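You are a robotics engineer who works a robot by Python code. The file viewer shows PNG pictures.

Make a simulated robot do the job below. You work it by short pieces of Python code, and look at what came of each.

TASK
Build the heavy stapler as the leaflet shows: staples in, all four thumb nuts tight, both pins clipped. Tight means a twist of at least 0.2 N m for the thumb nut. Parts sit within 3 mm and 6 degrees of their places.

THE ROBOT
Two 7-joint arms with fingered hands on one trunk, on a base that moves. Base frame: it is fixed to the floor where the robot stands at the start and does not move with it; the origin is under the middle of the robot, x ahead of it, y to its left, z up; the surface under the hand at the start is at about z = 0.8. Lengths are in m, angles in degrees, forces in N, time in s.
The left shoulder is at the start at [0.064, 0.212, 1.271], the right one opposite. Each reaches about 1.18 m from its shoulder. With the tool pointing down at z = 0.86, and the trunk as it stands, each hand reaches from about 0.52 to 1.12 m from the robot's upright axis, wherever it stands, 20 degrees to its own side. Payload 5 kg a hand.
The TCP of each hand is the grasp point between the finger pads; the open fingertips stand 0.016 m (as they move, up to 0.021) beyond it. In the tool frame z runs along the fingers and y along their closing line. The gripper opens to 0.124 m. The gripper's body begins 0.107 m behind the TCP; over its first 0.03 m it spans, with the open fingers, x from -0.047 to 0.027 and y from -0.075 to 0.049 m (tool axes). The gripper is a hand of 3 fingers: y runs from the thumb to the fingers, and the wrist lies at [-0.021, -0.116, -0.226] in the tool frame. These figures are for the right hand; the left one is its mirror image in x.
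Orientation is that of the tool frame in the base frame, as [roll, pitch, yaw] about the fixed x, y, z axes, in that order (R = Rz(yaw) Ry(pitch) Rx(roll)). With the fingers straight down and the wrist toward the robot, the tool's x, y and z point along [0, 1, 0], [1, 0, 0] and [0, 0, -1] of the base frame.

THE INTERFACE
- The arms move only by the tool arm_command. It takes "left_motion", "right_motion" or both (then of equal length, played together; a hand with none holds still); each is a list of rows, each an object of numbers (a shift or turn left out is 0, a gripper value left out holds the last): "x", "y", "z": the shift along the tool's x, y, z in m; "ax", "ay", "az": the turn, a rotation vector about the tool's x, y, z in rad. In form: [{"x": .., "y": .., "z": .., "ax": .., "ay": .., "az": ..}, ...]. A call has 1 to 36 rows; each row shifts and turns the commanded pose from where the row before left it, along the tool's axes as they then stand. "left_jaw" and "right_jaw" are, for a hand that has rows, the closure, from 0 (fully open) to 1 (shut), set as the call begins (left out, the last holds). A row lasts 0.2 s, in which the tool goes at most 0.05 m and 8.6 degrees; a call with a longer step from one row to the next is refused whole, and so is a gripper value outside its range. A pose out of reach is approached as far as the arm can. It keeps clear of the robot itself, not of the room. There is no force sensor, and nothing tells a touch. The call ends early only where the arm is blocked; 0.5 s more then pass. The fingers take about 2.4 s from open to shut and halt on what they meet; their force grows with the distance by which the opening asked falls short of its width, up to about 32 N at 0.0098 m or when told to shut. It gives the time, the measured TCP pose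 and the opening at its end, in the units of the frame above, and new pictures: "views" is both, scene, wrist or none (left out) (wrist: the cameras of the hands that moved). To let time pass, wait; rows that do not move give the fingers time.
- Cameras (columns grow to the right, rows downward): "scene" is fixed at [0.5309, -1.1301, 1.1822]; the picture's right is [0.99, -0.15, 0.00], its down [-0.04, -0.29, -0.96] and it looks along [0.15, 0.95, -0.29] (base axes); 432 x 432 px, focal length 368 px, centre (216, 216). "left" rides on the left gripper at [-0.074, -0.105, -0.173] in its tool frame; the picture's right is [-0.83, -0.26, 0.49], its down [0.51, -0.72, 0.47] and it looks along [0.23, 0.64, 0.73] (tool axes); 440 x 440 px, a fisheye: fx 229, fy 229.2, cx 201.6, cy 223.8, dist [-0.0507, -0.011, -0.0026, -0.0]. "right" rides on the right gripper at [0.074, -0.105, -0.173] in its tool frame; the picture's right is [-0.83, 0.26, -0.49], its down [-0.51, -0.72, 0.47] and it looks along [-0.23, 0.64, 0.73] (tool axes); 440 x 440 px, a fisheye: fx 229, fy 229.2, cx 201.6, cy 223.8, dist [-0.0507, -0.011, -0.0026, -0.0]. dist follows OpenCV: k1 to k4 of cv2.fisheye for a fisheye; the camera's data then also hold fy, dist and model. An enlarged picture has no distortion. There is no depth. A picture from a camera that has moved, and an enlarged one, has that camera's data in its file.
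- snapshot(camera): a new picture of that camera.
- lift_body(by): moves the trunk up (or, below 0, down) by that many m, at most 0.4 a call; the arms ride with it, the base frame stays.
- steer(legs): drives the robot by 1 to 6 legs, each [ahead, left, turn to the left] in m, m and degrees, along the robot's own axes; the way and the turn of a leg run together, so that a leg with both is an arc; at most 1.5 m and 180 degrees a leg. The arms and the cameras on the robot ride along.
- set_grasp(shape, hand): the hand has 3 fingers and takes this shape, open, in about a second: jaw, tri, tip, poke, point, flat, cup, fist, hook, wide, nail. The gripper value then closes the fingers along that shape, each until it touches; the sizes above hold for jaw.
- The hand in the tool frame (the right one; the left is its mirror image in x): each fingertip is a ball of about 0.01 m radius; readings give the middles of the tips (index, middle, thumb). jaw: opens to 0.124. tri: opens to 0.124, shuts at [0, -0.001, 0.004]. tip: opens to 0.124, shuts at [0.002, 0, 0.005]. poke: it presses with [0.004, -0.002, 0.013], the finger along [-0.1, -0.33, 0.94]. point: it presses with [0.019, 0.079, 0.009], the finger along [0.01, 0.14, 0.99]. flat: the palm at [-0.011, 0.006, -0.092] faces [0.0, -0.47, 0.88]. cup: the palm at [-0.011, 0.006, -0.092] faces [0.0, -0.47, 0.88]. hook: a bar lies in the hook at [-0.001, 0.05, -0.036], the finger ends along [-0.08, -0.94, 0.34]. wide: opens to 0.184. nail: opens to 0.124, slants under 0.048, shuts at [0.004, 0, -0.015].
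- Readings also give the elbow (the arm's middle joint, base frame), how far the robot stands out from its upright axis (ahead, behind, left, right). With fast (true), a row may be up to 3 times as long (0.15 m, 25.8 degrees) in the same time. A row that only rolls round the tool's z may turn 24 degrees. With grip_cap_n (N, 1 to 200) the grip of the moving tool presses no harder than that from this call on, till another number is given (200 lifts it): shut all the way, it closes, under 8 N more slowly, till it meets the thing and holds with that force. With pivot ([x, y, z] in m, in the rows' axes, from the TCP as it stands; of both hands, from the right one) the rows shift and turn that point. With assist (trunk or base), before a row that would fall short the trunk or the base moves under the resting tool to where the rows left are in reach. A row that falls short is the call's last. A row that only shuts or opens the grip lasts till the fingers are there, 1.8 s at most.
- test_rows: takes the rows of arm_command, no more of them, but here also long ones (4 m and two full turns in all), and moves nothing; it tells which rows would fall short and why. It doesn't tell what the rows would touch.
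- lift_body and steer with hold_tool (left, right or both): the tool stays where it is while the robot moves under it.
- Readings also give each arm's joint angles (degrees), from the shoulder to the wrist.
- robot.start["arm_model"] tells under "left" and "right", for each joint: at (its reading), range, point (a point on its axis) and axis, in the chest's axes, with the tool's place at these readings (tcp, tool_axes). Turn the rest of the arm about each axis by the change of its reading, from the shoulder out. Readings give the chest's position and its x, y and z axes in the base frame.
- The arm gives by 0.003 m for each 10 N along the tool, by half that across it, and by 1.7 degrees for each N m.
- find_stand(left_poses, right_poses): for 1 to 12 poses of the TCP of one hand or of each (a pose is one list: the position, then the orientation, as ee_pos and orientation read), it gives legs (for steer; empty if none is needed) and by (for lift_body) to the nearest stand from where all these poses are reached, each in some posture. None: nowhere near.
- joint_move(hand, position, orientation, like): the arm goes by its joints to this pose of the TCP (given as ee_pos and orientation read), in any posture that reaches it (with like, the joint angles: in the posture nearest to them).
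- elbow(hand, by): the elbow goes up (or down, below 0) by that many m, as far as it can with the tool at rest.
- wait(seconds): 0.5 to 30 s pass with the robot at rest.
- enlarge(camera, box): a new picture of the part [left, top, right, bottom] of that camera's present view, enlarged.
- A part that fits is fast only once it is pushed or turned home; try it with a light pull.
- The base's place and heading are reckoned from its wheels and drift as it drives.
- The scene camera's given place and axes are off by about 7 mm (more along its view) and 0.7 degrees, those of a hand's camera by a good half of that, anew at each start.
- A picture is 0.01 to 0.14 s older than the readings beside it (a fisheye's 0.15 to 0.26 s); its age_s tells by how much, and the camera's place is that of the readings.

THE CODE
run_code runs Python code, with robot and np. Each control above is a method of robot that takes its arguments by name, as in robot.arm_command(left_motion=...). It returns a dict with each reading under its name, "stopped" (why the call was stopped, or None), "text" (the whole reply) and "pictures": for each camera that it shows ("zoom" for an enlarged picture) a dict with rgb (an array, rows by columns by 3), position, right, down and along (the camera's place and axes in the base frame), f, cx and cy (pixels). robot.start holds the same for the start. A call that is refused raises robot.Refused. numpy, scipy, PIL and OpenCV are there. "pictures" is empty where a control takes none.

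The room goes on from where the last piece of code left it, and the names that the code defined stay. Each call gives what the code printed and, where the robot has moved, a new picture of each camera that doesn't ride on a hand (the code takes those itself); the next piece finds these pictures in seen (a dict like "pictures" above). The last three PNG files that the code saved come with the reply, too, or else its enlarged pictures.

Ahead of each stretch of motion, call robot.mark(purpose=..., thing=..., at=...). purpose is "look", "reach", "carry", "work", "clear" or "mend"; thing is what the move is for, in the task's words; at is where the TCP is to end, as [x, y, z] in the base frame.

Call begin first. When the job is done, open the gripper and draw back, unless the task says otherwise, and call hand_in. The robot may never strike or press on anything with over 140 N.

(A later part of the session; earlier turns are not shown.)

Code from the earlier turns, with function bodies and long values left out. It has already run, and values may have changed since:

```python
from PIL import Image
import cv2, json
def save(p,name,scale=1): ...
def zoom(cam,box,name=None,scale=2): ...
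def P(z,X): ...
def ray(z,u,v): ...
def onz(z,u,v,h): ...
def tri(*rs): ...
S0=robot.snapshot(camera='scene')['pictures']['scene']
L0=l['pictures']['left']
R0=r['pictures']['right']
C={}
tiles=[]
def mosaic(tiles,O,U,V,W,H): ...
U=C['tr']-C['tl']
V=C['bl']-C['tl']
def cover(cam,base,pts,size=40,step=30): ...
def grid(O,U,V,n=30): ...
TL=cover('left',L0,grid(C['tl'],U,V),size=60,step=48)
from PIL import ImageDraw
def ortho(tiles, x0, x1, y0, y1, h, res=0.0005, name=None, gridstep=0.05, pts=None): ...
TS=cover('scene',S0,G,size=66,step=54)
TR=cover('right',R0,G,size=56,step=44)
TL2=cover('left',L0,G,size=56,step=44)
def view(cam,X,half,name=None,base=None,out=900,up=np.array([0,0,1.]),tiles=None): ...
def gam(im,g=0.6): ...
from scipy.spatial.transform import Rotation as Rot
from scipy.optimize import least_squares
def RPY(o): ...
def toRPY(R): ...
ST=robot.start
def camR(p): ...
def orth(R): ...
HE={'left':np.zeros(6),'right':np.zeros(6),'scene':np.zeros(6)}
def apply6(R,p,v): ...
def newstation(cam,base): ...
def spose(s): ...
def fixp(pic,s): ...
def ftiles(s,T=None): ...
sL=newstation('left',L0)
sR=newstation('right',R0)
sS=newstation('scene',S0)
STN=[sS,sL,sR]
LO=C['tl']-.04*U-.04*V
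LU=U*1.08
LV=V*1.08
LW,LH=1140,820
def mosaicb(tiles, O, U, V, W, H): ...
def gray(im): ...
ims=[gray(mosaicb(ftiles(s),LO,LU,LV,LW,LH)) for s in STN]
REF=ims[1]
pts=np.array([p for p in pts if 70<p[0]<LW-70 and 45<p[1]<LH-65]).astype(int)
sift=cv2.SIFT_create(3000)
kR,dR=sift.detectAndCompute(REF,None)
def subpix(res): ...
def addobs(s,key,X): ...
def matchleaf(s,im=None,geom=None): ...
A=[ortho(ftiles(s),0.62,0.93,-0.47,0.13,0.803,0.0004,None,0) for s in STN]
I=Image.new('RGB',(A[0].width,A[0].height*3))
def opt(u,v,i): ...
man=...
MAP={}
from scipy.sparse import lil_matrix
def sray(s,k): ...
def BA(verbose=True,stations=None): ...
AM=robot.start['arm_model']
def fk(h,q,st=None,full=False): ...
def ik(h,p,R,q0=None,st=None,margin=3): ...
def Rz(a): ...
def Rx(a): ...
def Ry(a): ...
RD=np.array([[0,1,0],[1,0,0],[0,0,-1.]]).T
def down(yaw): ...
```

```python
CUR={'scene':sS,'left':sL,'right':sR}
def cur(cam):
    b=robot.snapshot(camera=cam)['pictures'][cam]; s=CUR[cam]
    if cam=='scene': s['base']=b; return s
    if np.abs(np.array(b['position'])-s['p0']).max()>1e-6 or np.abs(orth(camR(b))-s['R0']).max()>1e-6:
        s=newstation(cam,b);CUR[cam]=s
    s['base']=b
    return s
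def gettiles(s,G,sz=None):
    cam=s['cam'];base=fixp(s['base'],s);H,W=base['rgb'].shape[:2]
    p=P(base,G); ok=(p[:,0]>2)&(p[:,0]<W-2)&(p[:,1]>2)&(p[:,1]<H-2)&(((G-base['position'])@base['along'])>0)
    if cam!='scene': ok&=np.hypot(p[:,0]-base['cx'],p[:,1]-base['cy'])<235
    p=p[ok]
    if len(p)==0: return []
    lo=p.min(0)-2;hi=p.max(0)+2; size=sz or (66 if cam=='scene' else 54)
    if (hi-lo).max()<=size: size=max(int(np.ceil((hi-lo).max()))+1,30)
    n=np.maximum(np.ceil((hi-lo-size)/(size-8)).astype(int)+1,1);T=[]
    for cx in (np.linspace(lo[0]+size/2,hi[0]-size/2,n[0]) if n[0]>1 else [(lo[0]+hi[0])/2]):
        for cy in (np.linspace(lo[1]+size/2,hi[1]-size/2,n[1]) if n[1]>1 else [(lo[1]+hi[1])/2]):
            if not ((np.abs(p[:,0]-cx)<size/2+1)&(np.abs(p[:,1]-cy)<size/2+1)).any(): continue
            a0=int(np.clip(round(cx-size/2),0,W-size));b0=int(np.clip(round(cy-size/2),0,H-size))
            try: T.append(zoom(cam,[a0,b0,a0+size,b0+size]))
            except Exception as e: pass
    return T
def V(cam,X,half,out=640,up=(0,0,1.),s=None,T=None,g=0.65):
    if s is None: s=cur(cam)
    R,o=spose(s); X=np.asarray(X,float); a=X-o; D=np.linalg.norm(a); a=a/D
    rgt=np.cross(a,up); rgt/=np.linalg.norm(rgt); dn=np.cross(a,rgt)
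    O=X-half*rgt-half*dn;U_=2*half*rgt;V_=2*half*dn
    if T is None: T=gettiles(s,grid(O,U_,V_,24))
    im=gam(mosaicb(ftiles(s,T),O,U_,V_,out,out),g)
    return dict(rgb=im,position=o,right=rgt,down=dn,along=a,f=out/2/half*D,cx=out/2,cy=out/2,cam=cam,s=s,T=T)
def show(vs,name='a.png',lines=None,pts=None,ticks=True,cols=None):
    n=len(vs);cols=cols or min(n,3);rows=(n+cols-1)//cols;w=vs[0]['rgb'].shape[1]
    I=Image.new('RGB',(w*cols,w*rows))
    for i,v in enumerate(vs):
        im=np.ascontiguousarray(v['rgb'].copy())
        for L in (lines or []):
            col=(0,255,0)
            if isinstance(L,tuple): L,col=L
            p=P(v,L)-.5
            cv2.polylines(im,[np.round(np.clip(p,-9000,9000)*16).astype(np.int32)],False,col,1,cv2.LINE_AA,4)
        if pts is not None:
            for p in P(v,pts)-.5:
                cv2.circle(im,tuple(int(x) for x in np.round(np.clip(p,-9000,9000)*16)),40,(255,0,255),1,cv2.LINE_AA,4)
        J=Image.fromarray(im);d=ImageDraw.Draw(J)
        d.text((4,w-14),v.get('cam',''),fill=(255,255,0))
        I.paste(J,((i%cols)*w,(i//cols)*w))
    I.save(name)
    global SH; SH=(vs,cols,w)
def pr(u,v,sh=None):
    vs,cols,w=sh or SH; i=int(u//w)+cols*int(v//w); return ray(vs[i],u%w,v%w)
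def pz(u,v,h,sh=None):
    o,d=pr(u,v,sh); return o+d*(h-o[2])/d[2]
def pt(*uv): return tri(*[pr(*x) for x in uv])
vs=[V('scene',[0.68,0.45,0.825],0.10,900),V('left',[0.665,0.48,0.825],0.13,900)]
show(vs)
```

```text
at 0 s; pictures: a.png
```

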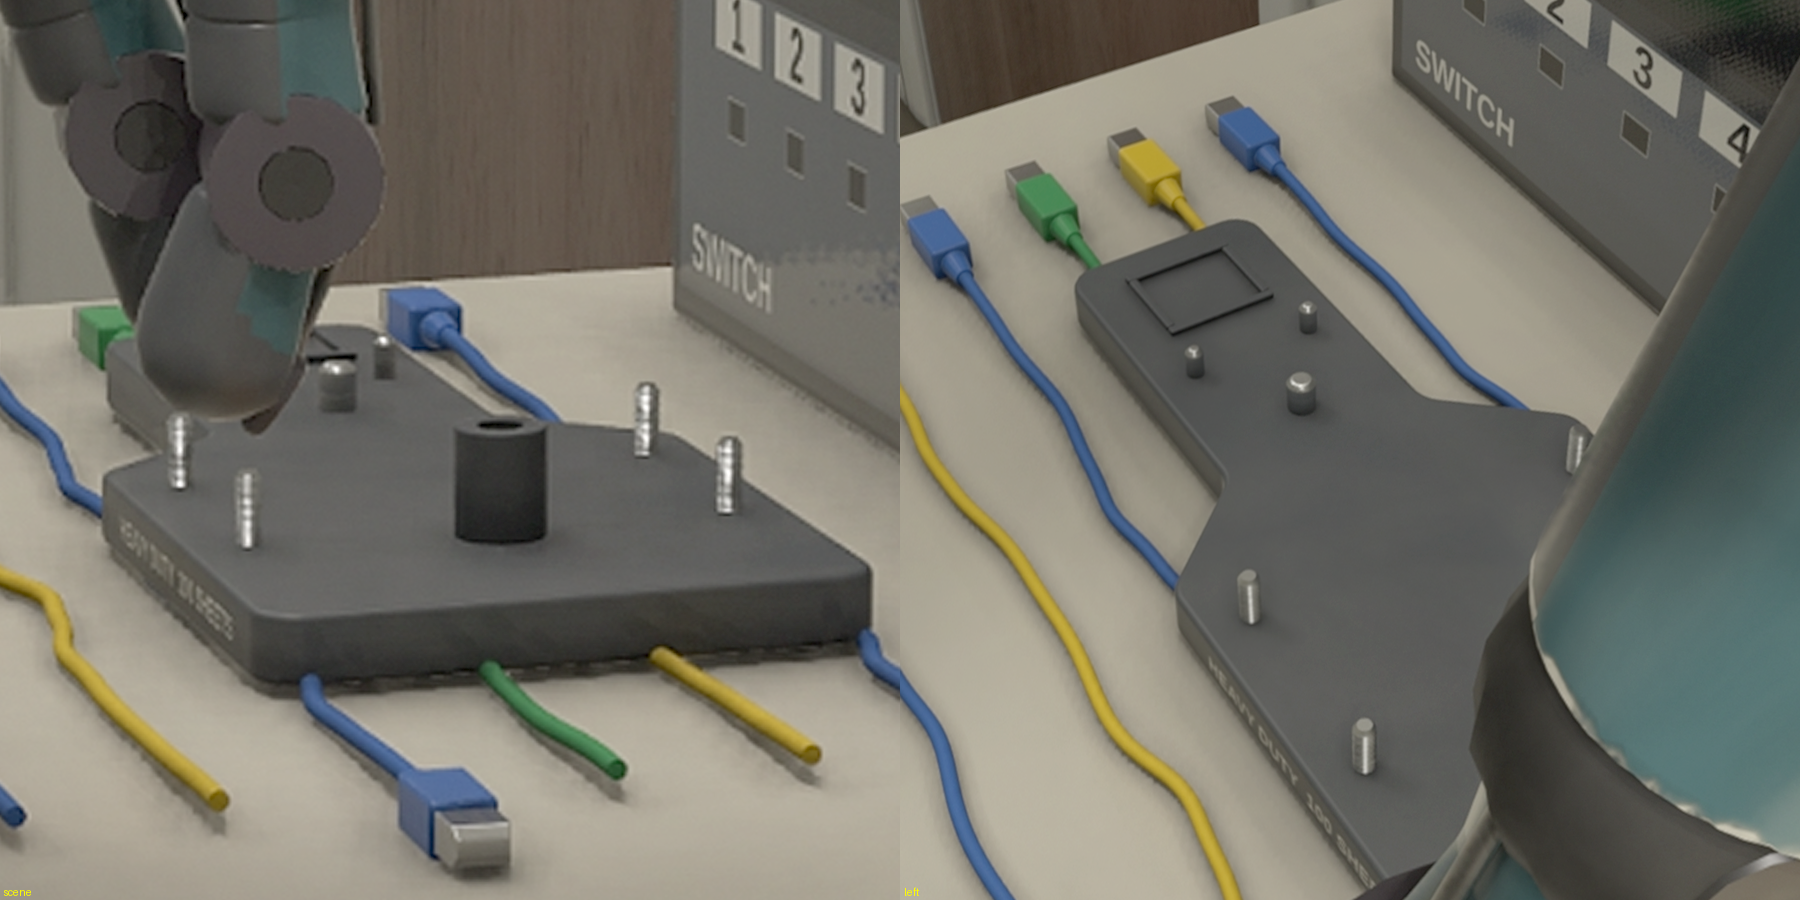

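```python
F={'s_nf':((179,413),(1247,576)),'s_nr':((247,470),(1365,725)),'s_ff':((647,383),(1578,432)),'spr':((338,363),(1301,379)),'pegf':((384,337),(1309,306)),
   's_nf0':((179,488),(1250,618)),'s_nr0':((247,547),(1364,767))}
for k,v in F.items(): print(k,*pt(*v))
zt=pt(*F['s_nf0'])[0][2]
for k,uv in dict(nose_n=(1075,280),nose_f=(1252,222),neck_n=(1226,478),neck_f=(1421,398),sh_n=(1177,588),sh_f=(1580,414),edge_n=(1400,868),rear_n=(250,612),rear_f=(872,568),post=(500,533),s_fr=(728,513),s_ff=(646,456)).items(): print(k,pz(*uv,zt))
print('post top',pz(500,426,zt+0.028),'bottom edge',pz(300,683,0.808))
```

```text
s_nf [0.6185 0.4308 0.8388] [0.0003, 0.0003]
s_nr [0.6298 0.3743 0.8386] [0.0001, 0.0001]
s_ff [0.7235 0.4514 0.8387] [0.0007, 0.0007]
spr [0.6592 0.5052 0.8334] [0.0002, 0.0002]
pegf [0.6727 0.5372 0.8327] [0.0001, 0.0001]
s_nf0 [0.6186 0.4311 0.822 ] [0.0001, 0.0001]
s_nr0 [0.6297 0.3746 0.8219] [0.0001, 0.0001]
nose_n [0.6109 0.5884 0.822 ]
nose_f [0.6739 0.5982 0.822 ]
neck_n [0.6287 0.4844 0.822 ]
neck_f [0.694  0.4969 0.822 ]
sh_n [0.6033 0.4482 0.822 ]
sh_f [0.7356 0.4739 0.822 ]
edge_n [0.6272 0.3438 0.822 ]
rear_n [0.6267 0.3171 0.822 ]
rear_f [0.7587 0.3432 0.822 ]
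post [0.6844 0.3821 0.822 ]
s_fr [0.7353 0.3962 0.822 ]
s_ff [0.7243 0.4534 0.822 ]
post top [0.6823 0.3613 0.85  ] bottom edge [0.6365 0.3123 0.808 ]
at 0 s; pictures: none, as the robot has not moved
```

```python
from scipy.spatial.transform import Slerp
CMD={'left':[np.array([0.6275,0.179,1.0368]),RD.copy()],'right':[np.array([0.5103,-0.3193,1.0196]),RD.copy()]}
ST=dict(robot.start)
def upd(r):
    for k,v in r.items():
        if k not in('pictures',): ST[k]=v
    return r
def meas(h): return np.array(ST[h+'_ee_pos']),RPY(ST[h+'_orientation'])
def rv(R): return Rot.from_matrix(R).as_rotvec()
def dense(start,wps,blend=0.03):
    Pn=[np.array(start[0],float)];Rn=[start[1]]
    for w in wps:
        Pn.append(np.array(w[0],float));Rn.append(Rn[-1] if w[1] is None else w[1])
    ps=[];Rs=[];seg=[]
    for i in range(len(Pn)-1):
        d=rv(Rn[i].T@Rn[i+1]);L=max(np.linalg.norm(Pn[i+1]-Pn[i]),np.linalg.norm(d)*0.3,1e-6);n=max(int(L/0.001),4)
        for t in np.arange(n)/n: ps.append(Pn[i]+(Pn[i+1]-Pn[i])*t);Rs.append(Rn[i]@Rot.from_rotvec(d*t).as_matrix());seg.append(i)
    ps.append(Pn[-1]);Rs.append(Rn[-1]);seg.append(len(Pn)-2);ps=np.array(ps)
    if blend>0 and len(wps)>1:
        k=int(blend/0.001);q=ps.copy()
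        for i in range(len(ps)):
            kk=min(k,i//2,(len(ps)-1-i)//2);q[i]=ps[i-kk:i+kk+1].mean(0)
        ps=q
    return ps,Rs,np.array(seg)
def plan(h,wps,v=0.04,w=7.5,blend=0.02,n=None,start=None,ease=True):
    """wps: (pos,R[,vmax]) ; returns list of poses, one a row"""
    ps,Rs,seg=dense(start or CMD[h],wps,blend)
    vm=np.array([(wps[i][2] if len(wps[i])>2 else v) for i in seg[:-1]])
    dp=np.linalg.norm(np.diff(ps,axis=0),axis=1);da=np.array([np.degrees(np.linalg.norm(rv(Rs[i].T@Rs[i+1]))) for i in range(len(Rs)-1)])
    dt=np.maximum(np.maximum(dp/vm,da/w),1e-9);T=np.r_[0,np.cumsum(dt)]
    e=min(1.5,T[-1]) if ease else 0
    N=n or max(int(np.ceil(T[-1]+e-1e-6)),1); tt=np.linspace(0,T[-1]+e,N+1)[1:]
    if e>0:
        Tt=T[-1]+e; s=np.where(tt<e,tt**2/(2*e),np.where(tt>Tt-e,T[-1]-(Tt-tt)**2/(2*e),tt-e/2))
    else: s=tt
    out=[]
    for x in s:
        f=np.interp(x,T,np.arange(len(T)));i=min(int(f),len(T)-2);f-=i
        out.append((ps[i]*(1-f)+ps[i+1]*f,Rs[i]@Rot.from_rotvec(rv(Rs[i].T@Rs[i+1])*f).as_matrix()))
    out[-1]=(ps[-1],Rs[-1]);return out
def torows(start,poses):
    p,R=start;rows=[]
    for q,Q in poses:
        d=R.T@(q-p);a=rv(R.T@Q);rows.append(dict(x=float(d[0]),y=float(d[1]),z=float(d[2]),ax=float(a[0]),ay=float(a[1]),az=float(a[2])));p,R=q,Q
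    return rows
def rep(h):
    p,R=meas(h)
    print(h,'t=%.1f'%ST['t'],'cmd',CMD[h][0].round(4),'meas-cmd mm',((p-CMD[h][0])*1000).round(1),'deg',np.degrees(rv(R@CMD[h][1].T)).round(2),'w',ST[h+'_gripper_width'],'q',ST[h+'_joint angles'])
LOG=[]
def run(poses,jaw=None,quiet=False,**kw):
    """poses: dict hand->list of poses"""
    N=max(len(x) for x in poses.values());jaw=jaw or {}
    poses={h:list(x)+[x[-1]]*(N-len(x)) for h,x in poses.items()}
    nch=int(np.ceil(N/36));ch=int(np.ceil(N/nch))
    for i in range(0,N,ch):
        a=dict(kw)
        for h,x in poses.items():
            a[h+'_motion']=torows(CMD[h],x[i:i+ch])
            if h in jaw and jaw[h] is not None: a[h+'_jaw']=float(jaw[h])
        r=upd(robot.arm_command(**a))
        for h,x in poses.items(): CMD[h]=[np.array(x[min(i+ch,N)-1][0]),x[min(i+ch,N)-1][1]]
        if r['stopped']:
            print('STOPPED',r['stopped']);print(r['text'][:600]);break
    for h in poses:
        LOG.append((h,CMD[h][0].copy(),CMD[h][1].copy(),*meas(h)))
        if not quiet: rep(h)
    extra=[ln for ln in r['text'].split('\n') if not any(ln.startswith(k) for k in ('t:','left_','right_','trunk','robot x','stands','chest'))]
    if extra and not r['stopped']: print(extra)
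    return r
def test(h,poses):
    k=max(1,int(np.ceil(len(poses)/36)));ps=poses[::-1][::k][::-1]
    t=robot.test_rows(**{h+'_motion':torows(CMD[h],ps)})['text']
    ok=t.startswith('every row is in reach')
    if not ok: print(h,'TEST:',t[:500])
    return ok
def go(h,wps,jaw=None,v=0.04,w=7.5,blend=0.02,n=None,check=True,quiet=False,ease=True,**kw):
    ps=plan(h,wps,v,w,blend,n,ease=ease)
    if check and not test(h,ps): raise RuntimeError('not reachable')
    return run({h:ps},{h:jaw},quiet,**kw)
def grip(h,jaw,rows=1,**kw): return run({h:[tuple(CMD[h])]*rows},{h:jaw},**kw)
def mark(purpose,thing,at): robot.mark(purpose=purpose,thing=thing,at=[float(x) for x in at])
def tips(h):
    p,R=meas(h); return p+np.array(ST[h+'_fingertips'])@R.T
YAW=11.2
eD=Rz(YAW)@[1,0,0];eA=Rz(YAW)@[0,1,0];eZ=np.array([0,0,1.])
gB=np.array([0.6712,0.4415,0.8])-0.006*eA
mark('reach','stapler base',gB+0.015*eZ)
upd(robot.set_grasp(shape='wide',hand='left'));print(ST['left_fingertips'],ST['left_gripper_width'])
go('left',[(gB+[-0.01,-0.01,0.13],down(YAW))],jaw=0.15)
print(ST['left_fingertips'],ST['chest position'])
```

```text
[[-0.0081, 0.0998, -0.0176], [0.0154, 0.0982, -0.0149], [-0.0011, -0.1024, -0.0184]] 0.1802
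left t=3.2 cmd [0.6624 0.4256 0.93  ] meas-cmd mm [ 0.3 -1.7 -0.5] deg [-0.25  0.26 -0.3 ] w 0.1555 q [38.7, 55.6, -9.1, 117.5, 39.5, -82.1, 37.8]
["left joints allow a turn about the tool's z of: [210.0, -50.0]"]
[[-0.0091, 0.0867, -0.0065], [0.0164, 0.0878, -0.005], [-0.0016, -0.0883, -0.0084]] [0.0464, -0.0, 1.2788]
at 3 s; pictures: scene
```

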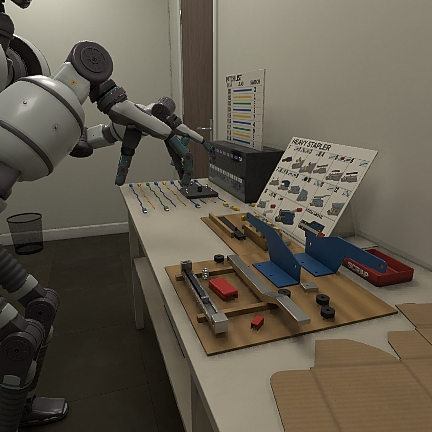

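```python
def leafgeom():
    ks=[k for k in MAP if k[0]=='L'];A=np.array([[1,(pts[k[1]][0]+.5)/LW,(pts[k[1]][1]+.5)/LH] for k in ks]);X=np.array([MAP[k] for k in ks])
    c=np.linalg.lstsq(A,X,rcond=None)[0];return c[0],c[1],c[2]
def register(cam,ba=True,verbose=False):
    s=cur(cam);g=leafgeom()
    if not any(s is x for x in STN):
        s['tiles']=gettiles(s,grid(g[0]+.05*g[1]+.05*g[2],.9*g[1],.9*g[2],30),60);n=matchleaf(s,None,g) if s['tiles'] else 0
        print(cam,'leaflet points',n,'tiles',len(s['tiles']));s['tiles']=[]
        if n>=15:
            STN.append(s)
            if ba: BA(verbose)
    return s
s=register('left',verbose=True)
save(s['base'],'b.png',2)
vs=[V('left',[0.68,0.43,0.825],0.17,1100)];show(vs)
```

```text
left leaflet points 44 tiles 9
scene deg [-0.24 -0.5  -0.23] mm [ 3.1  0.7 -6.3] +- [0.13 0.14 0.18] [3.2 3.1 4.7]
left deg [0.04 0.21 0.4 ] mm [ 4.9 -0.6  4.9] +- [0.17 0.15 0.15] [2.3 2.2 2.2]
right deg [ 0.21 -0.22 -0.13] mm [-0.9 -2.4 -6.9] +- [0.18 0.16 0.15] [2.2 2.1 2. ]
0 scene 123 rms 0.27 max 2.9 [-0. -0. -0.] [ 0.  0. -0.]
1 left 125 rms 0.27 max 1.8 [ 0.03 -0.08  0.02] [1.  0.4 0.8]
2 right 123 rms 0.28 max 1.9 [ 0.02 -0.02 -0.01] [-0.1 -0.2 -0.6]
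3 left 44 rms 0.19 max 0.6 [-0.03  0.09  0.02] [-0.5 -0.4 -0.3]
at 3 s; pictures: b.png, a.png
```

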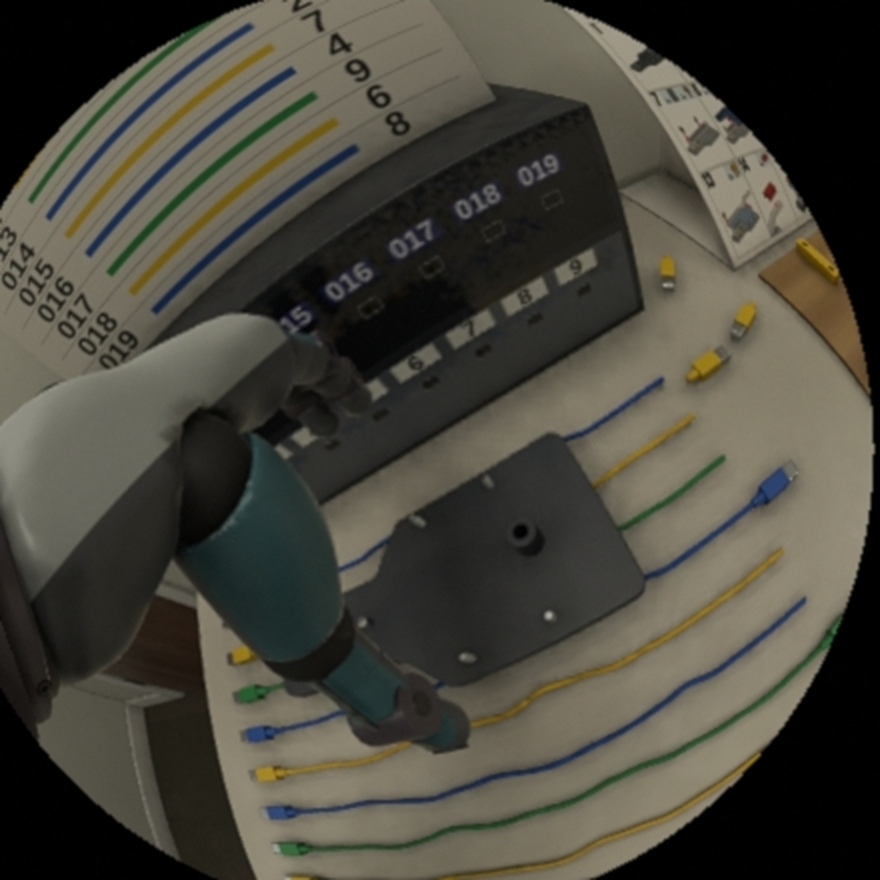

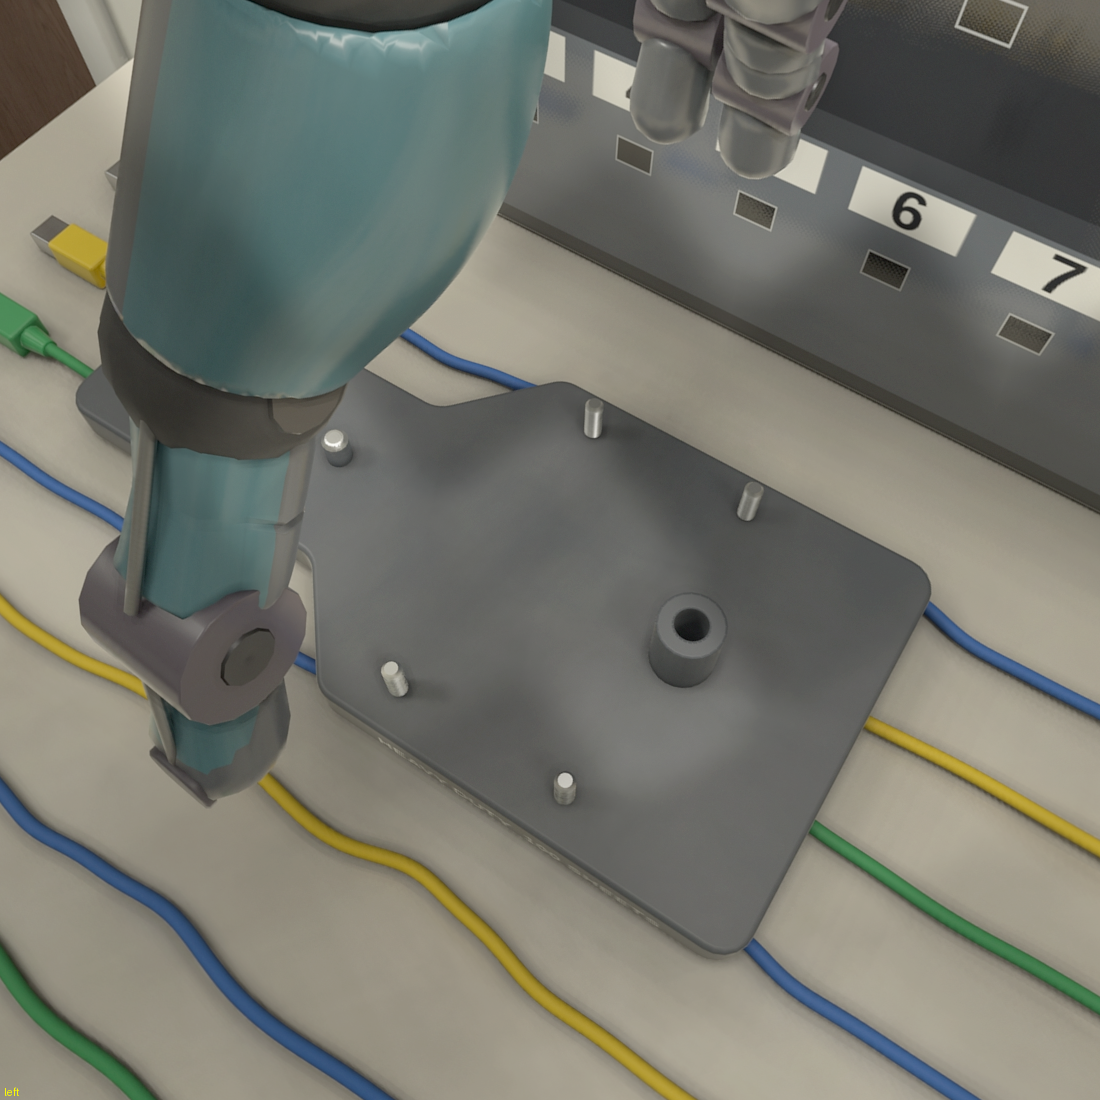

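```python
def addpix(key,u,v,sh=None):
    vs,cols,w=sh or SH; i=int(u//w)+cols*int(v//w);vw=vs[i];o,d=ray(vw,u%w,v%w)
    s=vw['s'];R=vw.get('Rs')
    if R is None: R=spose(s)[0]
    s['obs'][key]=R.T@d
SH3=SH
for k,uv in dict(s_nf=(391,669),s_nr=(565,780),s_ff=(594,405),s_fr=(753,488),spr=(335,439),post=(692,624)).items(): addpix(('M',k),*uv)
vs=[V('scene',[0.68,0.45,0.825],0.10,900,s=sS,T=sS['tiles']),V('left',[0.665,0.48,0.825],0.13,900,s=sL,T=sL['tiles'])]
show(vs,'b.png',pts=None)
circ=lambda c,r,n=(0,0,1),m=32:(lambda a,b:np.array([c+r*(a*np.cos(t)+b*np.sin(t)) for t in np.linspace(0,2*np.pi,m+1)]))(*(lambda n_:(lambda a:(a,np.cross(n_,a)))(np.cross(n_,[1,0.3,0.1] if abs(n_[0])<.8 else [0,1,0.1])/np.linalg.norm(np.cross(n_,[1,0.3,0.1] if abs(n_[0])<.8 else [0,1,0.1]))))(np.array(n,float)/np.linalg.norm(n)))
v=SH3[0][0]
Image.fromarray(v['rgb']).save('c.png')
SHb=SH
show([v],'c.png',lines=[circ(t,0.01,t-v['position']) for t in tips('left')]);SH=SHb
```

```text
at 3 s; pictures: b.png, c.png
```

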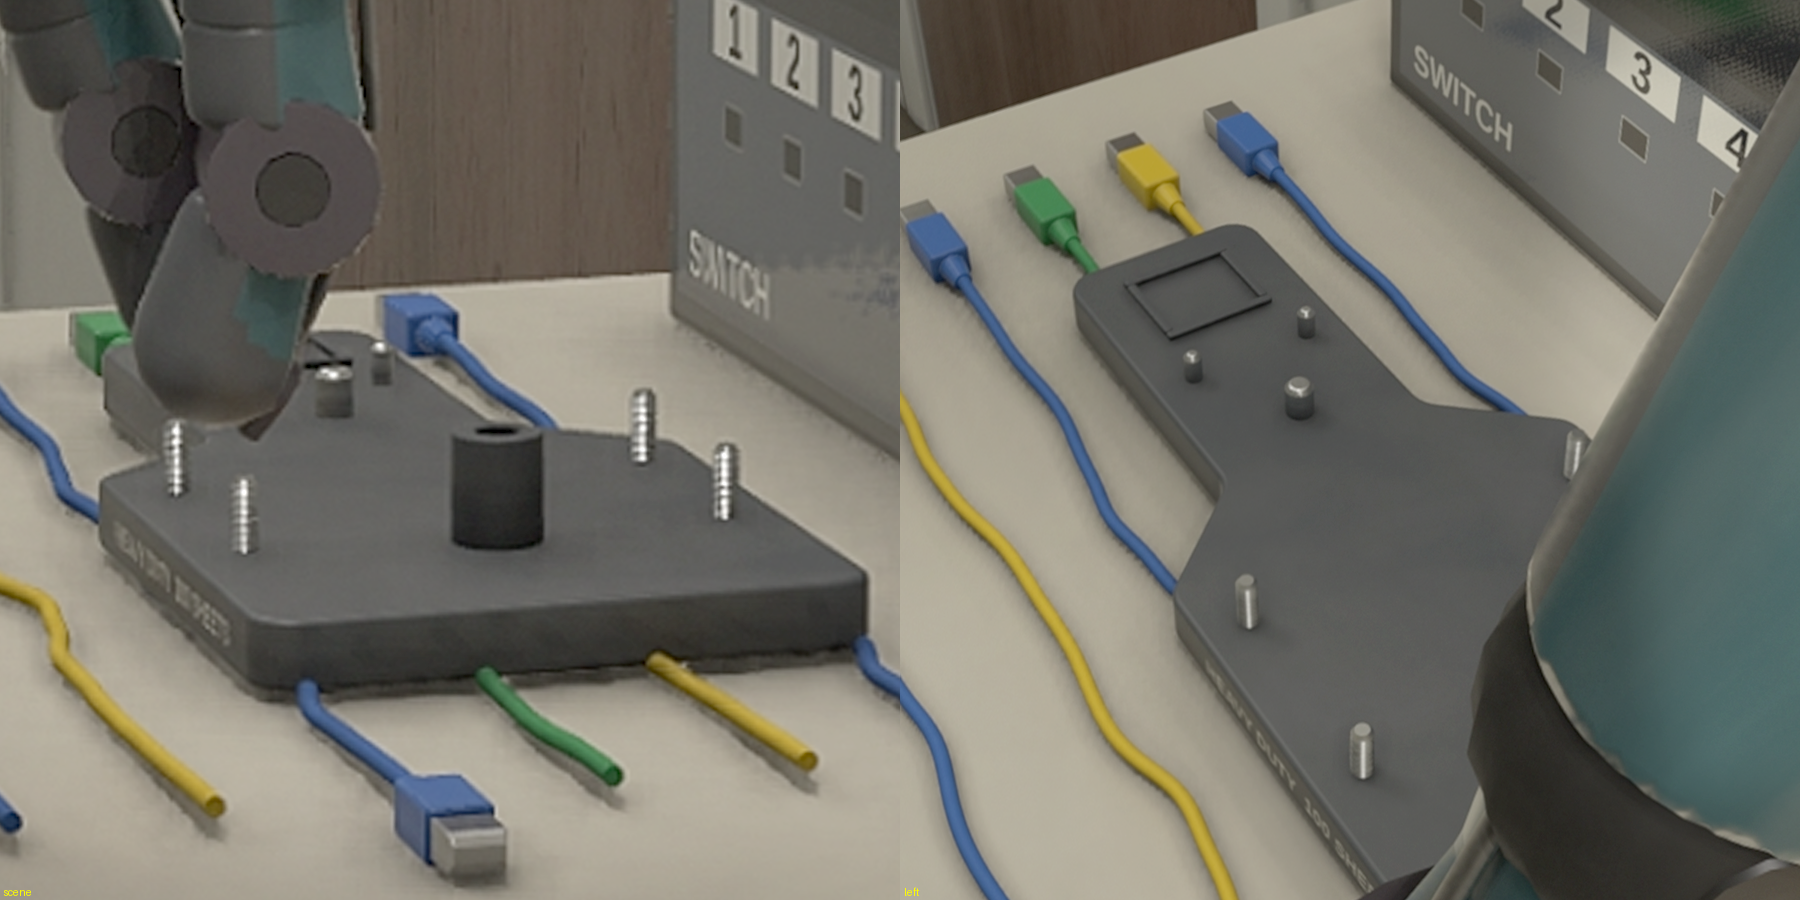

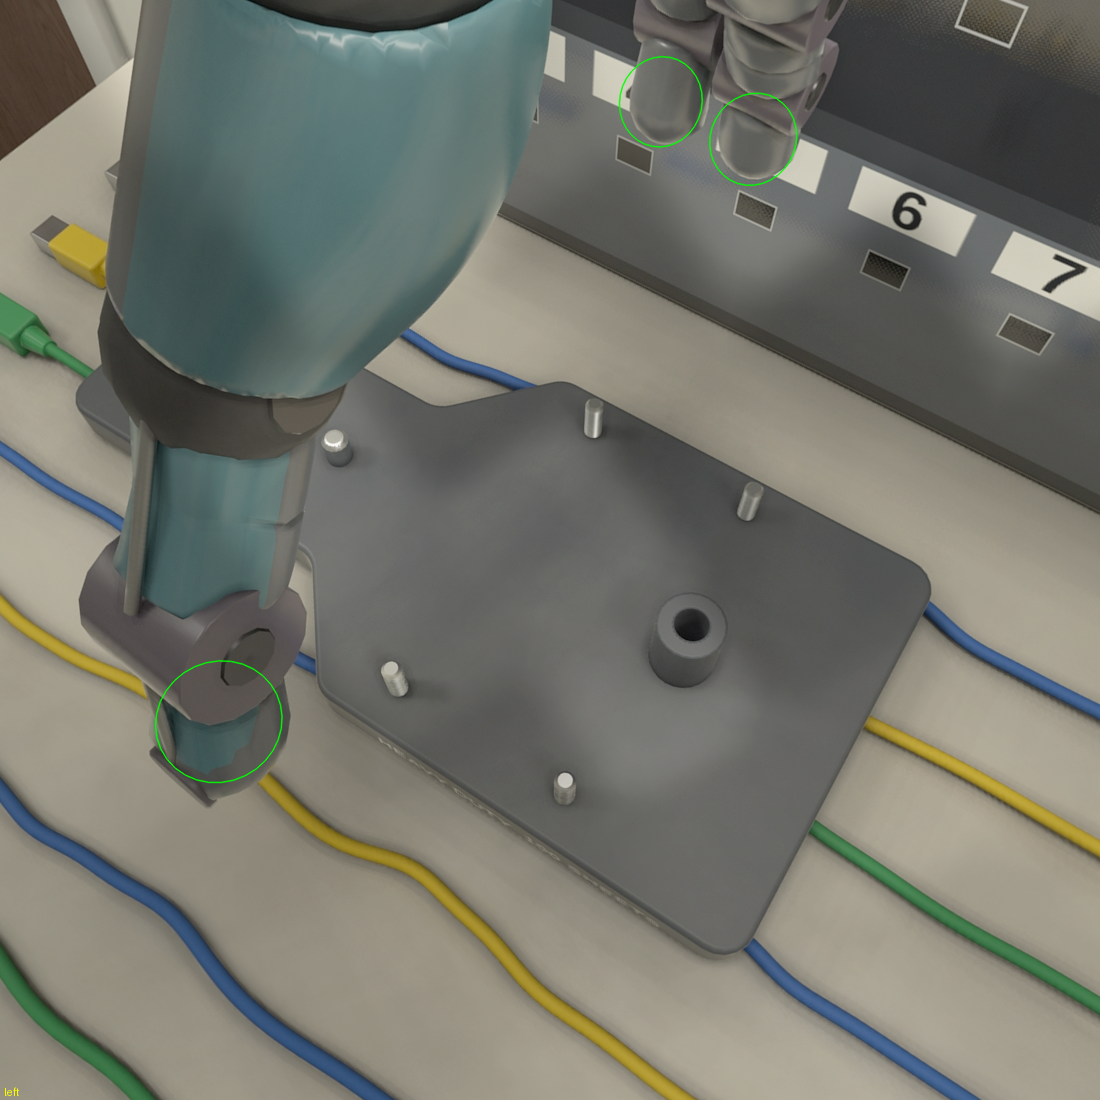

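```python
for k,uv in dict(s_nf=(175,421),s_nr=(243,477),s_ff=(643,390),s_fr=(726,444),spr=(334,369),post=(497,431),pegf=(381,343)).items(): addpix(('M',k),*uv)
for k,uv in dict(s_nf=(1245,580),s_nr=(1363,730),s_ff=(1577,436),spr=(1299,383),pegf=(1307,311)).items(): addpix(('M',k),*uv)
_V=V
def V(*a,**k):
    v=_V(*a,**k);v['Rs']=spose(v['s'])[0];return v
BA()
for k in MAP:
    if k[0]=='M': print(k,MAP[k])
vs=[V('left',[0.68,0.43,0.825],0.17,1100,s=SH3[0][0]['s'],T=SH3[0][0]['T'])]
zt=MAP[('M','s_nf')][2]-0.0168
A=ortho(ftiles(vs[0]['s'],vs[0]['T']),0.58,0.78,0.29,0.62,zt,0.00025,None,0.05);Image.fromarray(gam(A)).save('a.png');print(zt)
```

```text
scene deg [-0.24 -0.51 -0.24] mm [ 3.1  0.8 -6.4] +- [0.13 0.14 0.18] [3.2 3.1 4.7]
left deg [0.03 0.2  0.41] mm [ 4.9 -0.6  4.8] +- [0.17 0.15 0.15] [2.3 2.2 2.2]
right deg [ 0.22 -0.22 -0.13] mm [-0.9 -2.4 -7. ] +- [0.18 0.16 0.15] [2.2 2.1 2. ]
0 scene 130 rms 0.28 max 2.9 [-0. -0. -0.] [ 0.  0. -0.]
1 left 130 rms 0.29 max 1.8 [ 0.03 -0.07  0.02] [1.  0.4 0.8]
2 right 123 rms 0.28 max 1.9 [ 0.02 -0.02 -0.01] [-0.1 -0.2 -0.6]
3 left 50 rms 0.2 max 0.7 [-0.03  0.09  0.02] [-0.5 -0.4 -0.3]
('M', 'yf') [0.8335 0.0075 0.823 ]
('M', 'yn') [0.7942 0.0018 0.8228]
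('M', 'a1') [ 0.7509 -0.3578  0.8124]
('M', 'a2') [ 0.7634 -0.4137  0.8123]
('M', 'b2') [ 0.8593 -0.3556  0.8128]
('M', 'b1') [ 0.8703 -0.4121  0.8126]
('M', 'c1') [0.6531 0.0553 0.8071]
('M', 'cj') [ 0.7169 -0.2859  0.808 ]
('M', 'n1') [ 0.6605 -0.3158  0.8234]
('M', 'c2') [0.8327 0.0889 0.8086]
('M', 's_nf') [0.6179 0.4314 0.8369]
('M', 's_nr') [0.6294 0.3751 0.8364]
('M', 's_ff') [0.723  0.4522 0.8366]
('M', 's_fr') [0.7342 0.3962 0.8369]
('M', 'spr') [0.658  0.5045 0.8324]
('M', 'post') [0.6834 0.3786 0.845 ]
('M', 'pegf') [0.6719 0.537  0.8313]
0.8200612714596426
at 3 s; pictures: a.png
```

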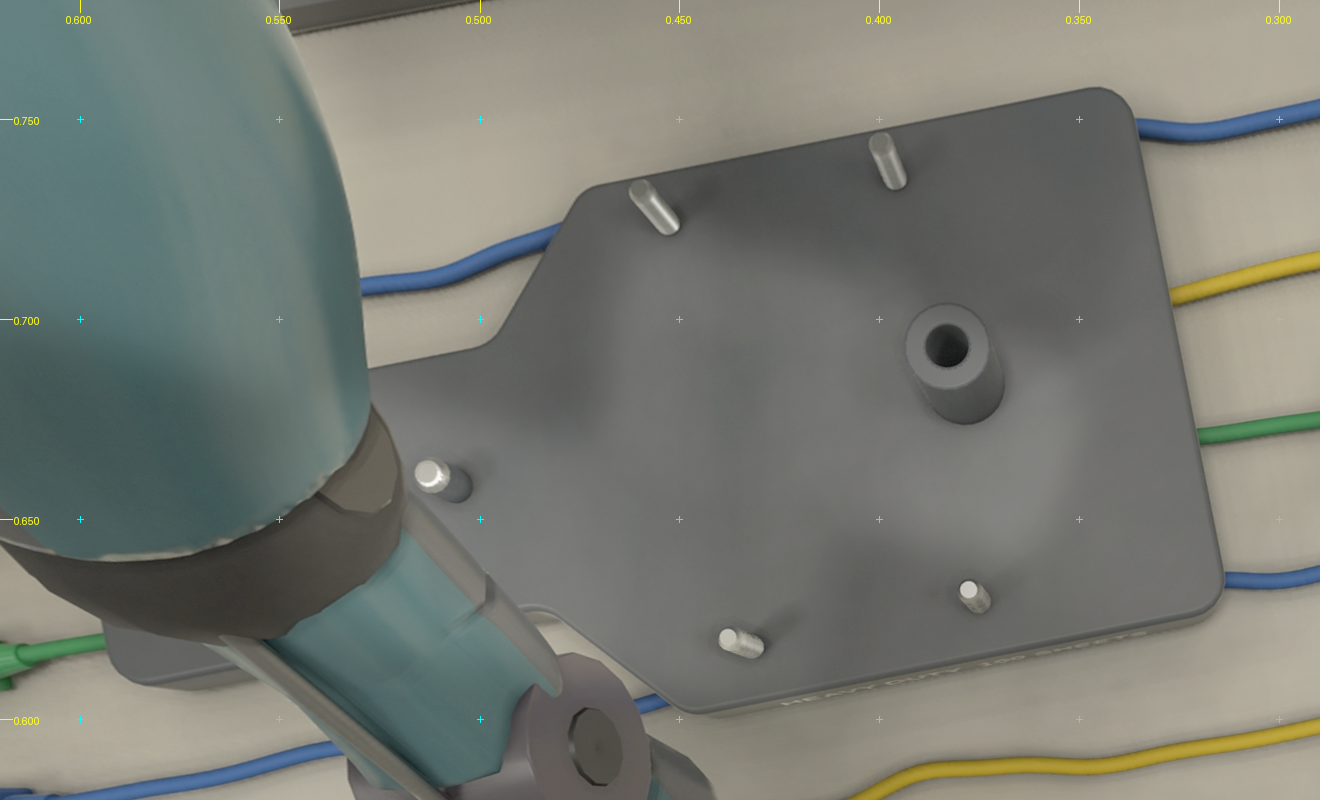

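```python
gB=(MAP[('M','s_nf')]+MAP[('M','s_ff')])/2-0.008*eA;gB[2]=0.8165
mark('reach','stapler base',gB)
go('left',[(gB+0.04*eZ,down(YAW)),(gB,None,0.015)])
grip('left',1.0)
print(ST['left_fingertips'],tips('left'))
vs=[V('left',gB,0.11,900)];show(vs,lines=[circ(t,0.01,t-vs[0]['position']) for t in tips('left')])
```

```text
left t=5.0 cmd [0.672  0.4339 0.8165] meas-cmd mm [-0.5  1.1 -0.6] deg [-0.25  0.26 -0.3 ] w 0.1556 q [32.9, 51.8, -12.2, 110.3, 32.6, -70.9, 36.4]
["left joints allow a turn about the tool's z of: [210.0, -220.0]"]
left t=6.8 cmd [0.672  0.4339 0.8165] meas-cmd mm [-0.7  1.1 -0.6] deg [-0.06 -0.22 -0.2 ] w 0.1358 q [32.6, 51.9, -12.1, 110.5, 32.4, -70.6, 36.5]
["left joints allow a turn about the tool's z of: [210.0, -220.0]"]
[[-0.0072, 0.0757, 0.0001], [0.0163, 0.0772, 0.0023], [0.0003, -0.0739, 0.0014]] [[0.747  0.4424 0.8161]
 [0.744  0.4657 0.8138]
 [0.5987 0.4212 0.8142]]
at 7 s; pictures: scene, a.png
```

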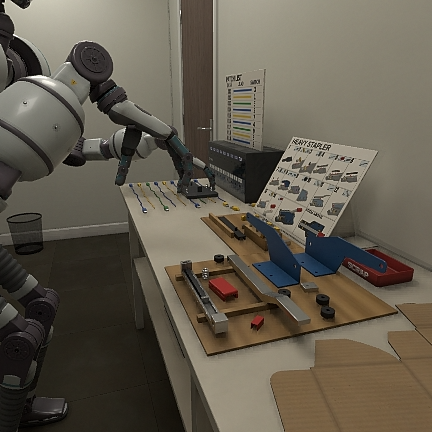

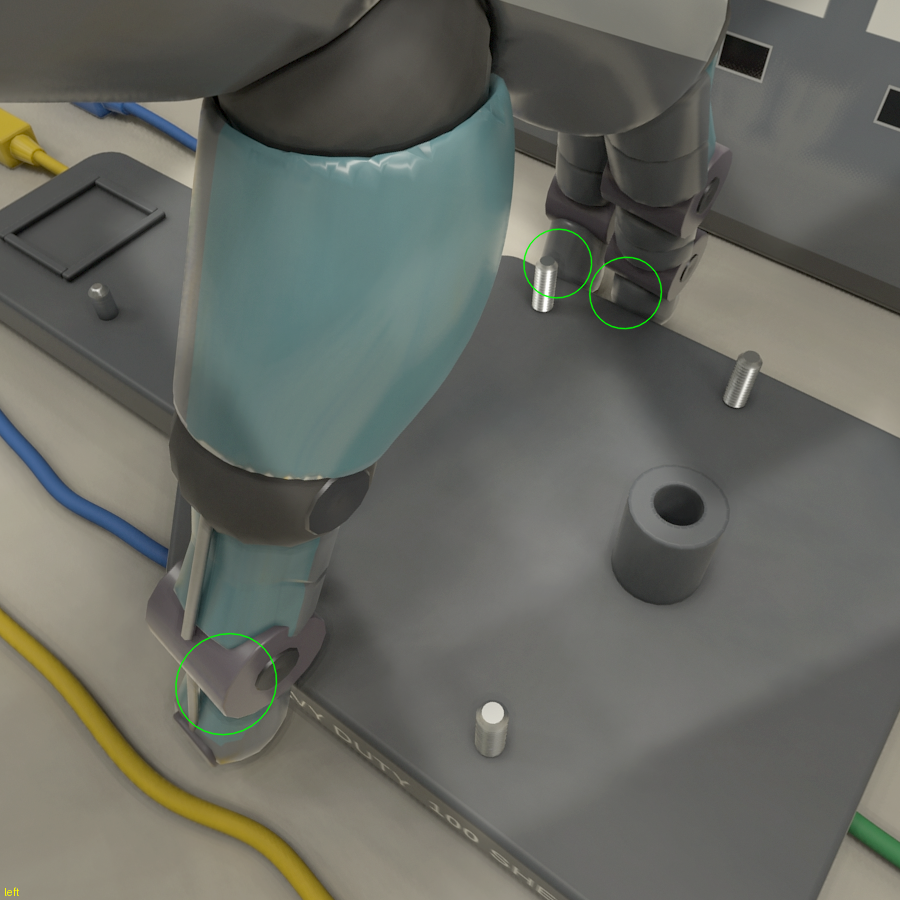

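```python
YAW=10.6;eD=Rz(YAW)@[1,0,0];eA=Rz(YAW)@[0,1,0]
def T(d,a,z): return d*eD+a*eA+z*eZ
def toT(X): X=np.asarray(X);return np.stack([X@eD,X@eA,X@eZ],-1)
dest=T(0.553,-0.195,0.8165);print(dest,toT(gB))
mark('carry','stapler base',dest)
go('left',[(gB+0.045*eZ,None)],v=0.012)
print(ST['left_fingertips'])
vs=[V('left',gB+0.045*eZ,0.11,800),V('scene',gB+0.03*eZ,0.11,800)];show(vs)
```

```text
[ 0.5794 -0.0899  0.8165] [0.7403 0.3029 0.8165]
left t=9.1 cmd [0.672  0.4339 0.8615] meas-cmd mm [ 0.7 -0.3  1.1] deg [-0.25  0.26 -0.1 ] w 0.1215 q [34.9, 53.6, -10.6, 113.3, 35.5, -75.2, 36.8]
["left joints allow a turn about the tool's z of: [210.0, -60.0]"]
[[-0.0078, 0.0776, 0.0003], [0.0163, 0.0772, 0.0023], [-0.0023, -0.0734, 0.0009]]
at 9 s; pictures: scene, a.png
```

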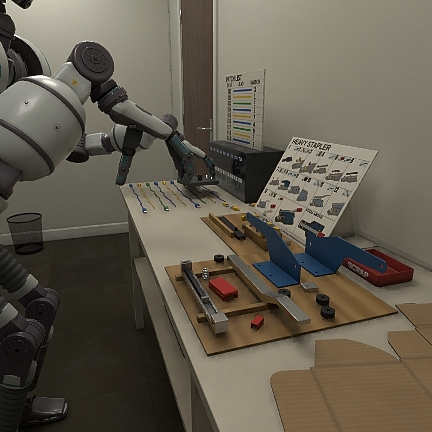

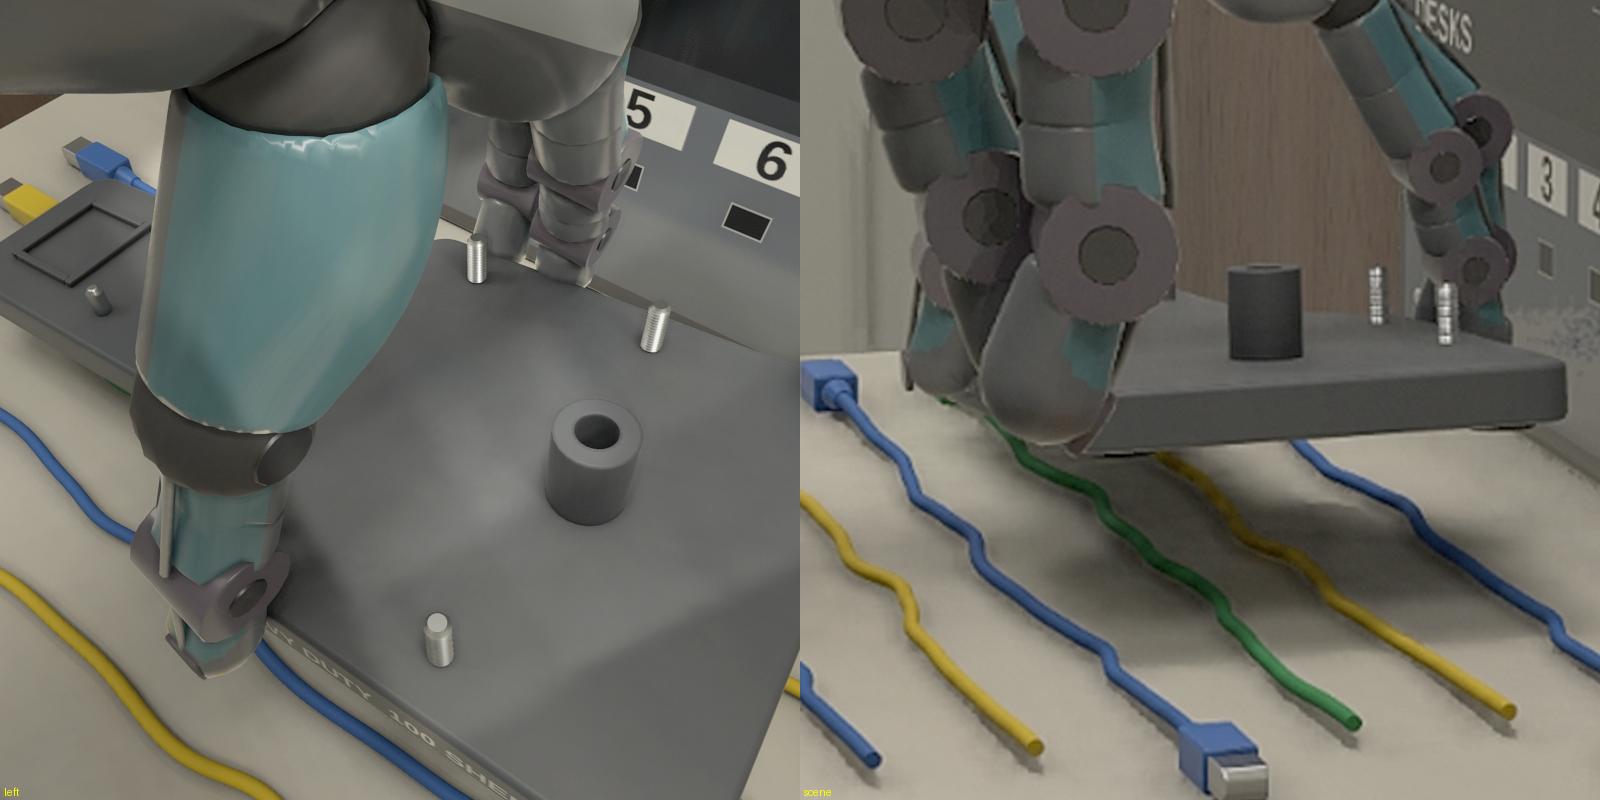

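```python
go('left',[(T(0.60,0.13,0.875),None),(dest+0.04*eZ,down(YAW)),(dest+0.008*eZ,None,0.012),(dest,None,0.005)],v=0.03,blend=0.03)
print(ST['left_fingertips'])
vs=[V('right',dest+0.02*eA,0.17,900),V('scene',dest,0.11,900)];show(vs)
```

```text
left t=14.3 cmd [ 0.5794 -0.0899  0.8165] meas-cmd mm [ 6.2 -1.8 17.5] deg [ 0.73 -2.31 -0.31] w 0.0256 q [51.0, 10.0, -54.9, 116.8, -8.6, -107.0, 61.2]
["left joints allow a turn about the tool's z of: [270.0, -50.0]"]
[[-0.0084, 0.0129, 0.0015], [0.0155, 0.0258, 0.0009], [-0.0021, 0.0002, -0.0041]]
at 25 s; pictures: scene, a.png
```

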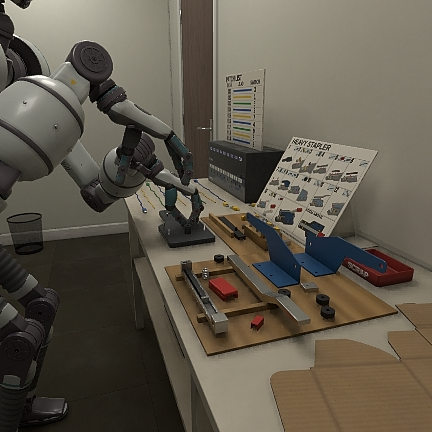

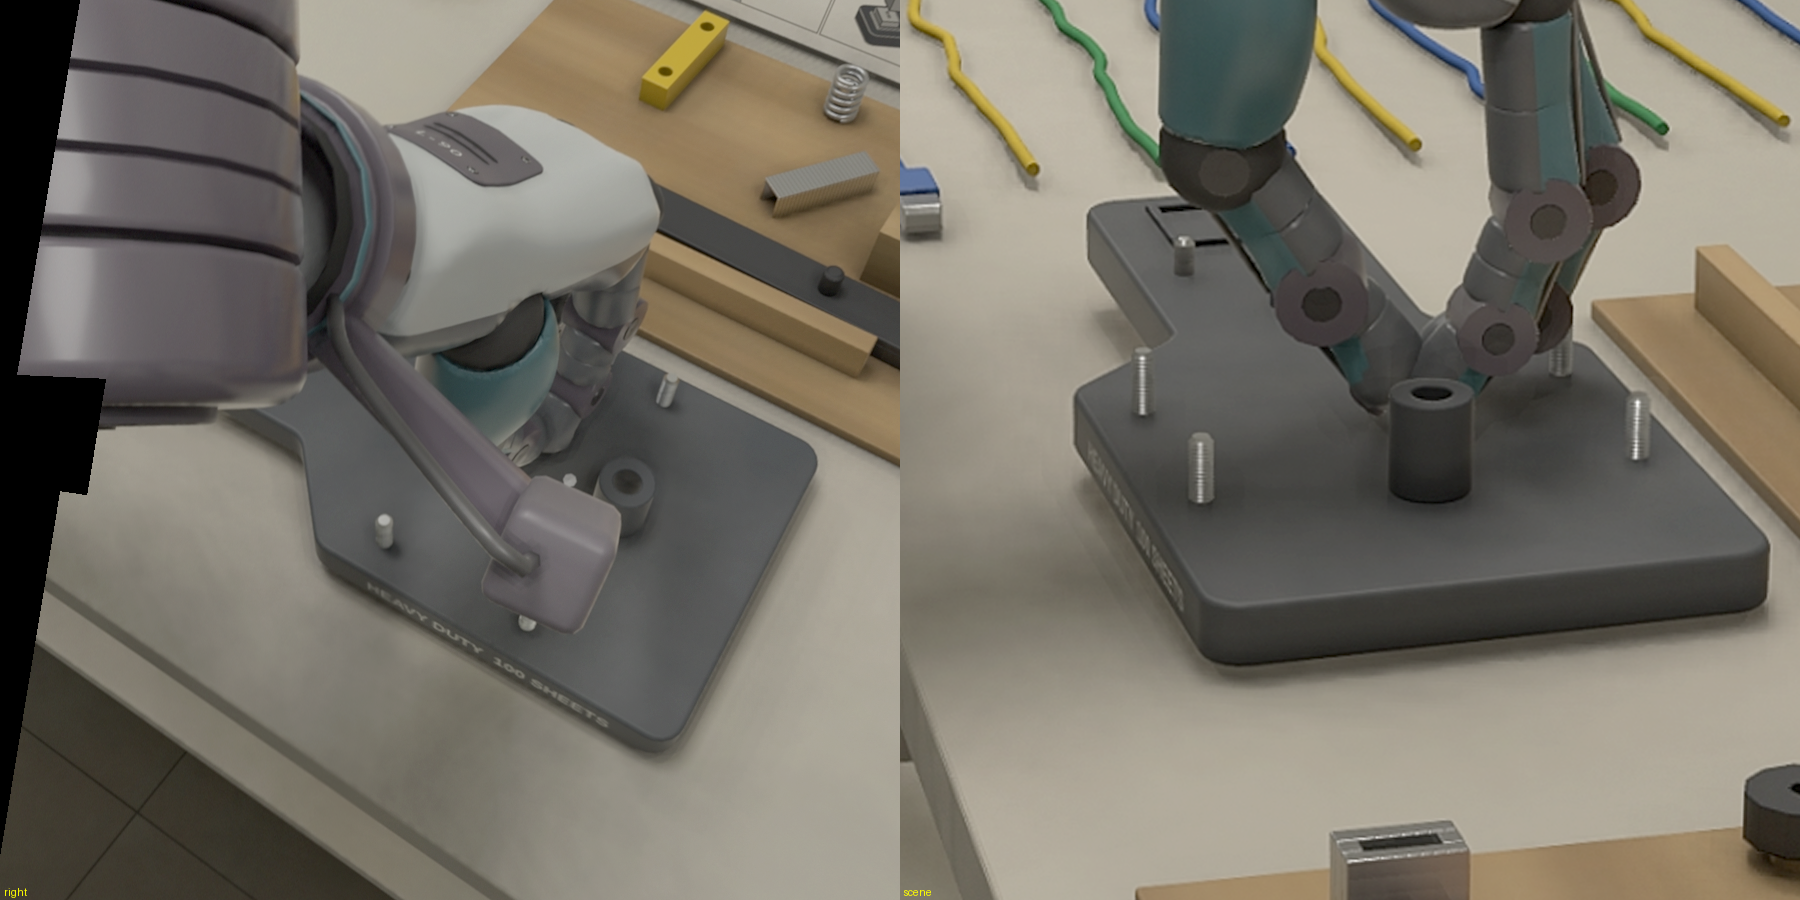

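```python
mark('mend','stapler base',dest+0.08*eZ)
go('left',[(dest+0.08*eZ,None)],v=0.03,check=False)
print(ST['left_fingertips'],ST['chest position'],ST['robot x, y, heading'])
s=register('left',verbose=True)
vs=[V('left',dest+0.02*eA,0.17,900),V('scene',dest,0.11,900)];show(vs)
```

```text
left t=27.4 cmd [ 0.5794 -0.0899  0.8965] meas-cmd mm [ 2.4 -0.7 -0.2] deg [0.06 0.22 0.1 ] w 0.0001 q [51.2, 4.5, -48.5, 120.0, -9.4, -114.9, 53.7]
["left joints allow a turn about the tool's z of: [270.0, 0.0]"]
[[-0.0088, 0.0084, 0.0045], [0.0149, 0.0038, 0.0036], [0.0011, -0.0024, 0.0021]] [0.0464, 0.0007, 1.2786] [0.0013, -0.0018, -0.0]
left leaflet points 111 tiles 19
scene deg [-0.22 -0.49 -0.22] mm [ 3.2  1.5 -7.8] +- [0.11 0.12 0.17] [2.6 2.7 3.1]
left deg [0.05 0.19 0.44] mm [ 4.6 -0.9  5. ] +- [0.16 0.12 0.12] [2.1 2.  2.1]
right deg [ 0.21 -0.22 -0.1 ] mm [-0.6 -2.1 -7.1] +- [0.16 0.15 0.13] [2.1 2.  2. ]
0 scene 130 rms 0.29 max 3.1 [-0. -0. -0.] [ 0.  0. -0.]
1 left 130 rms 0.32 max 1.7 [ 0.04 -0.05  0.02] [1.1 0.5 0.6]
2 right 123 rms 0.3 max 1.9 [ 0.02 -0.02 -0.01] [-0.1 -0.2 -0.6]
3 left 50 rms 0.22 max 0.9 [-0.03  0.12  0.01] [-0.5 -0.4 -0.2]
4 left 111 rms 0.3 max 1.0 [-0.   -0.05  0.02] [-0.2 -0.2  0. ]
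at 36 s; pictures: scene, a.png
```

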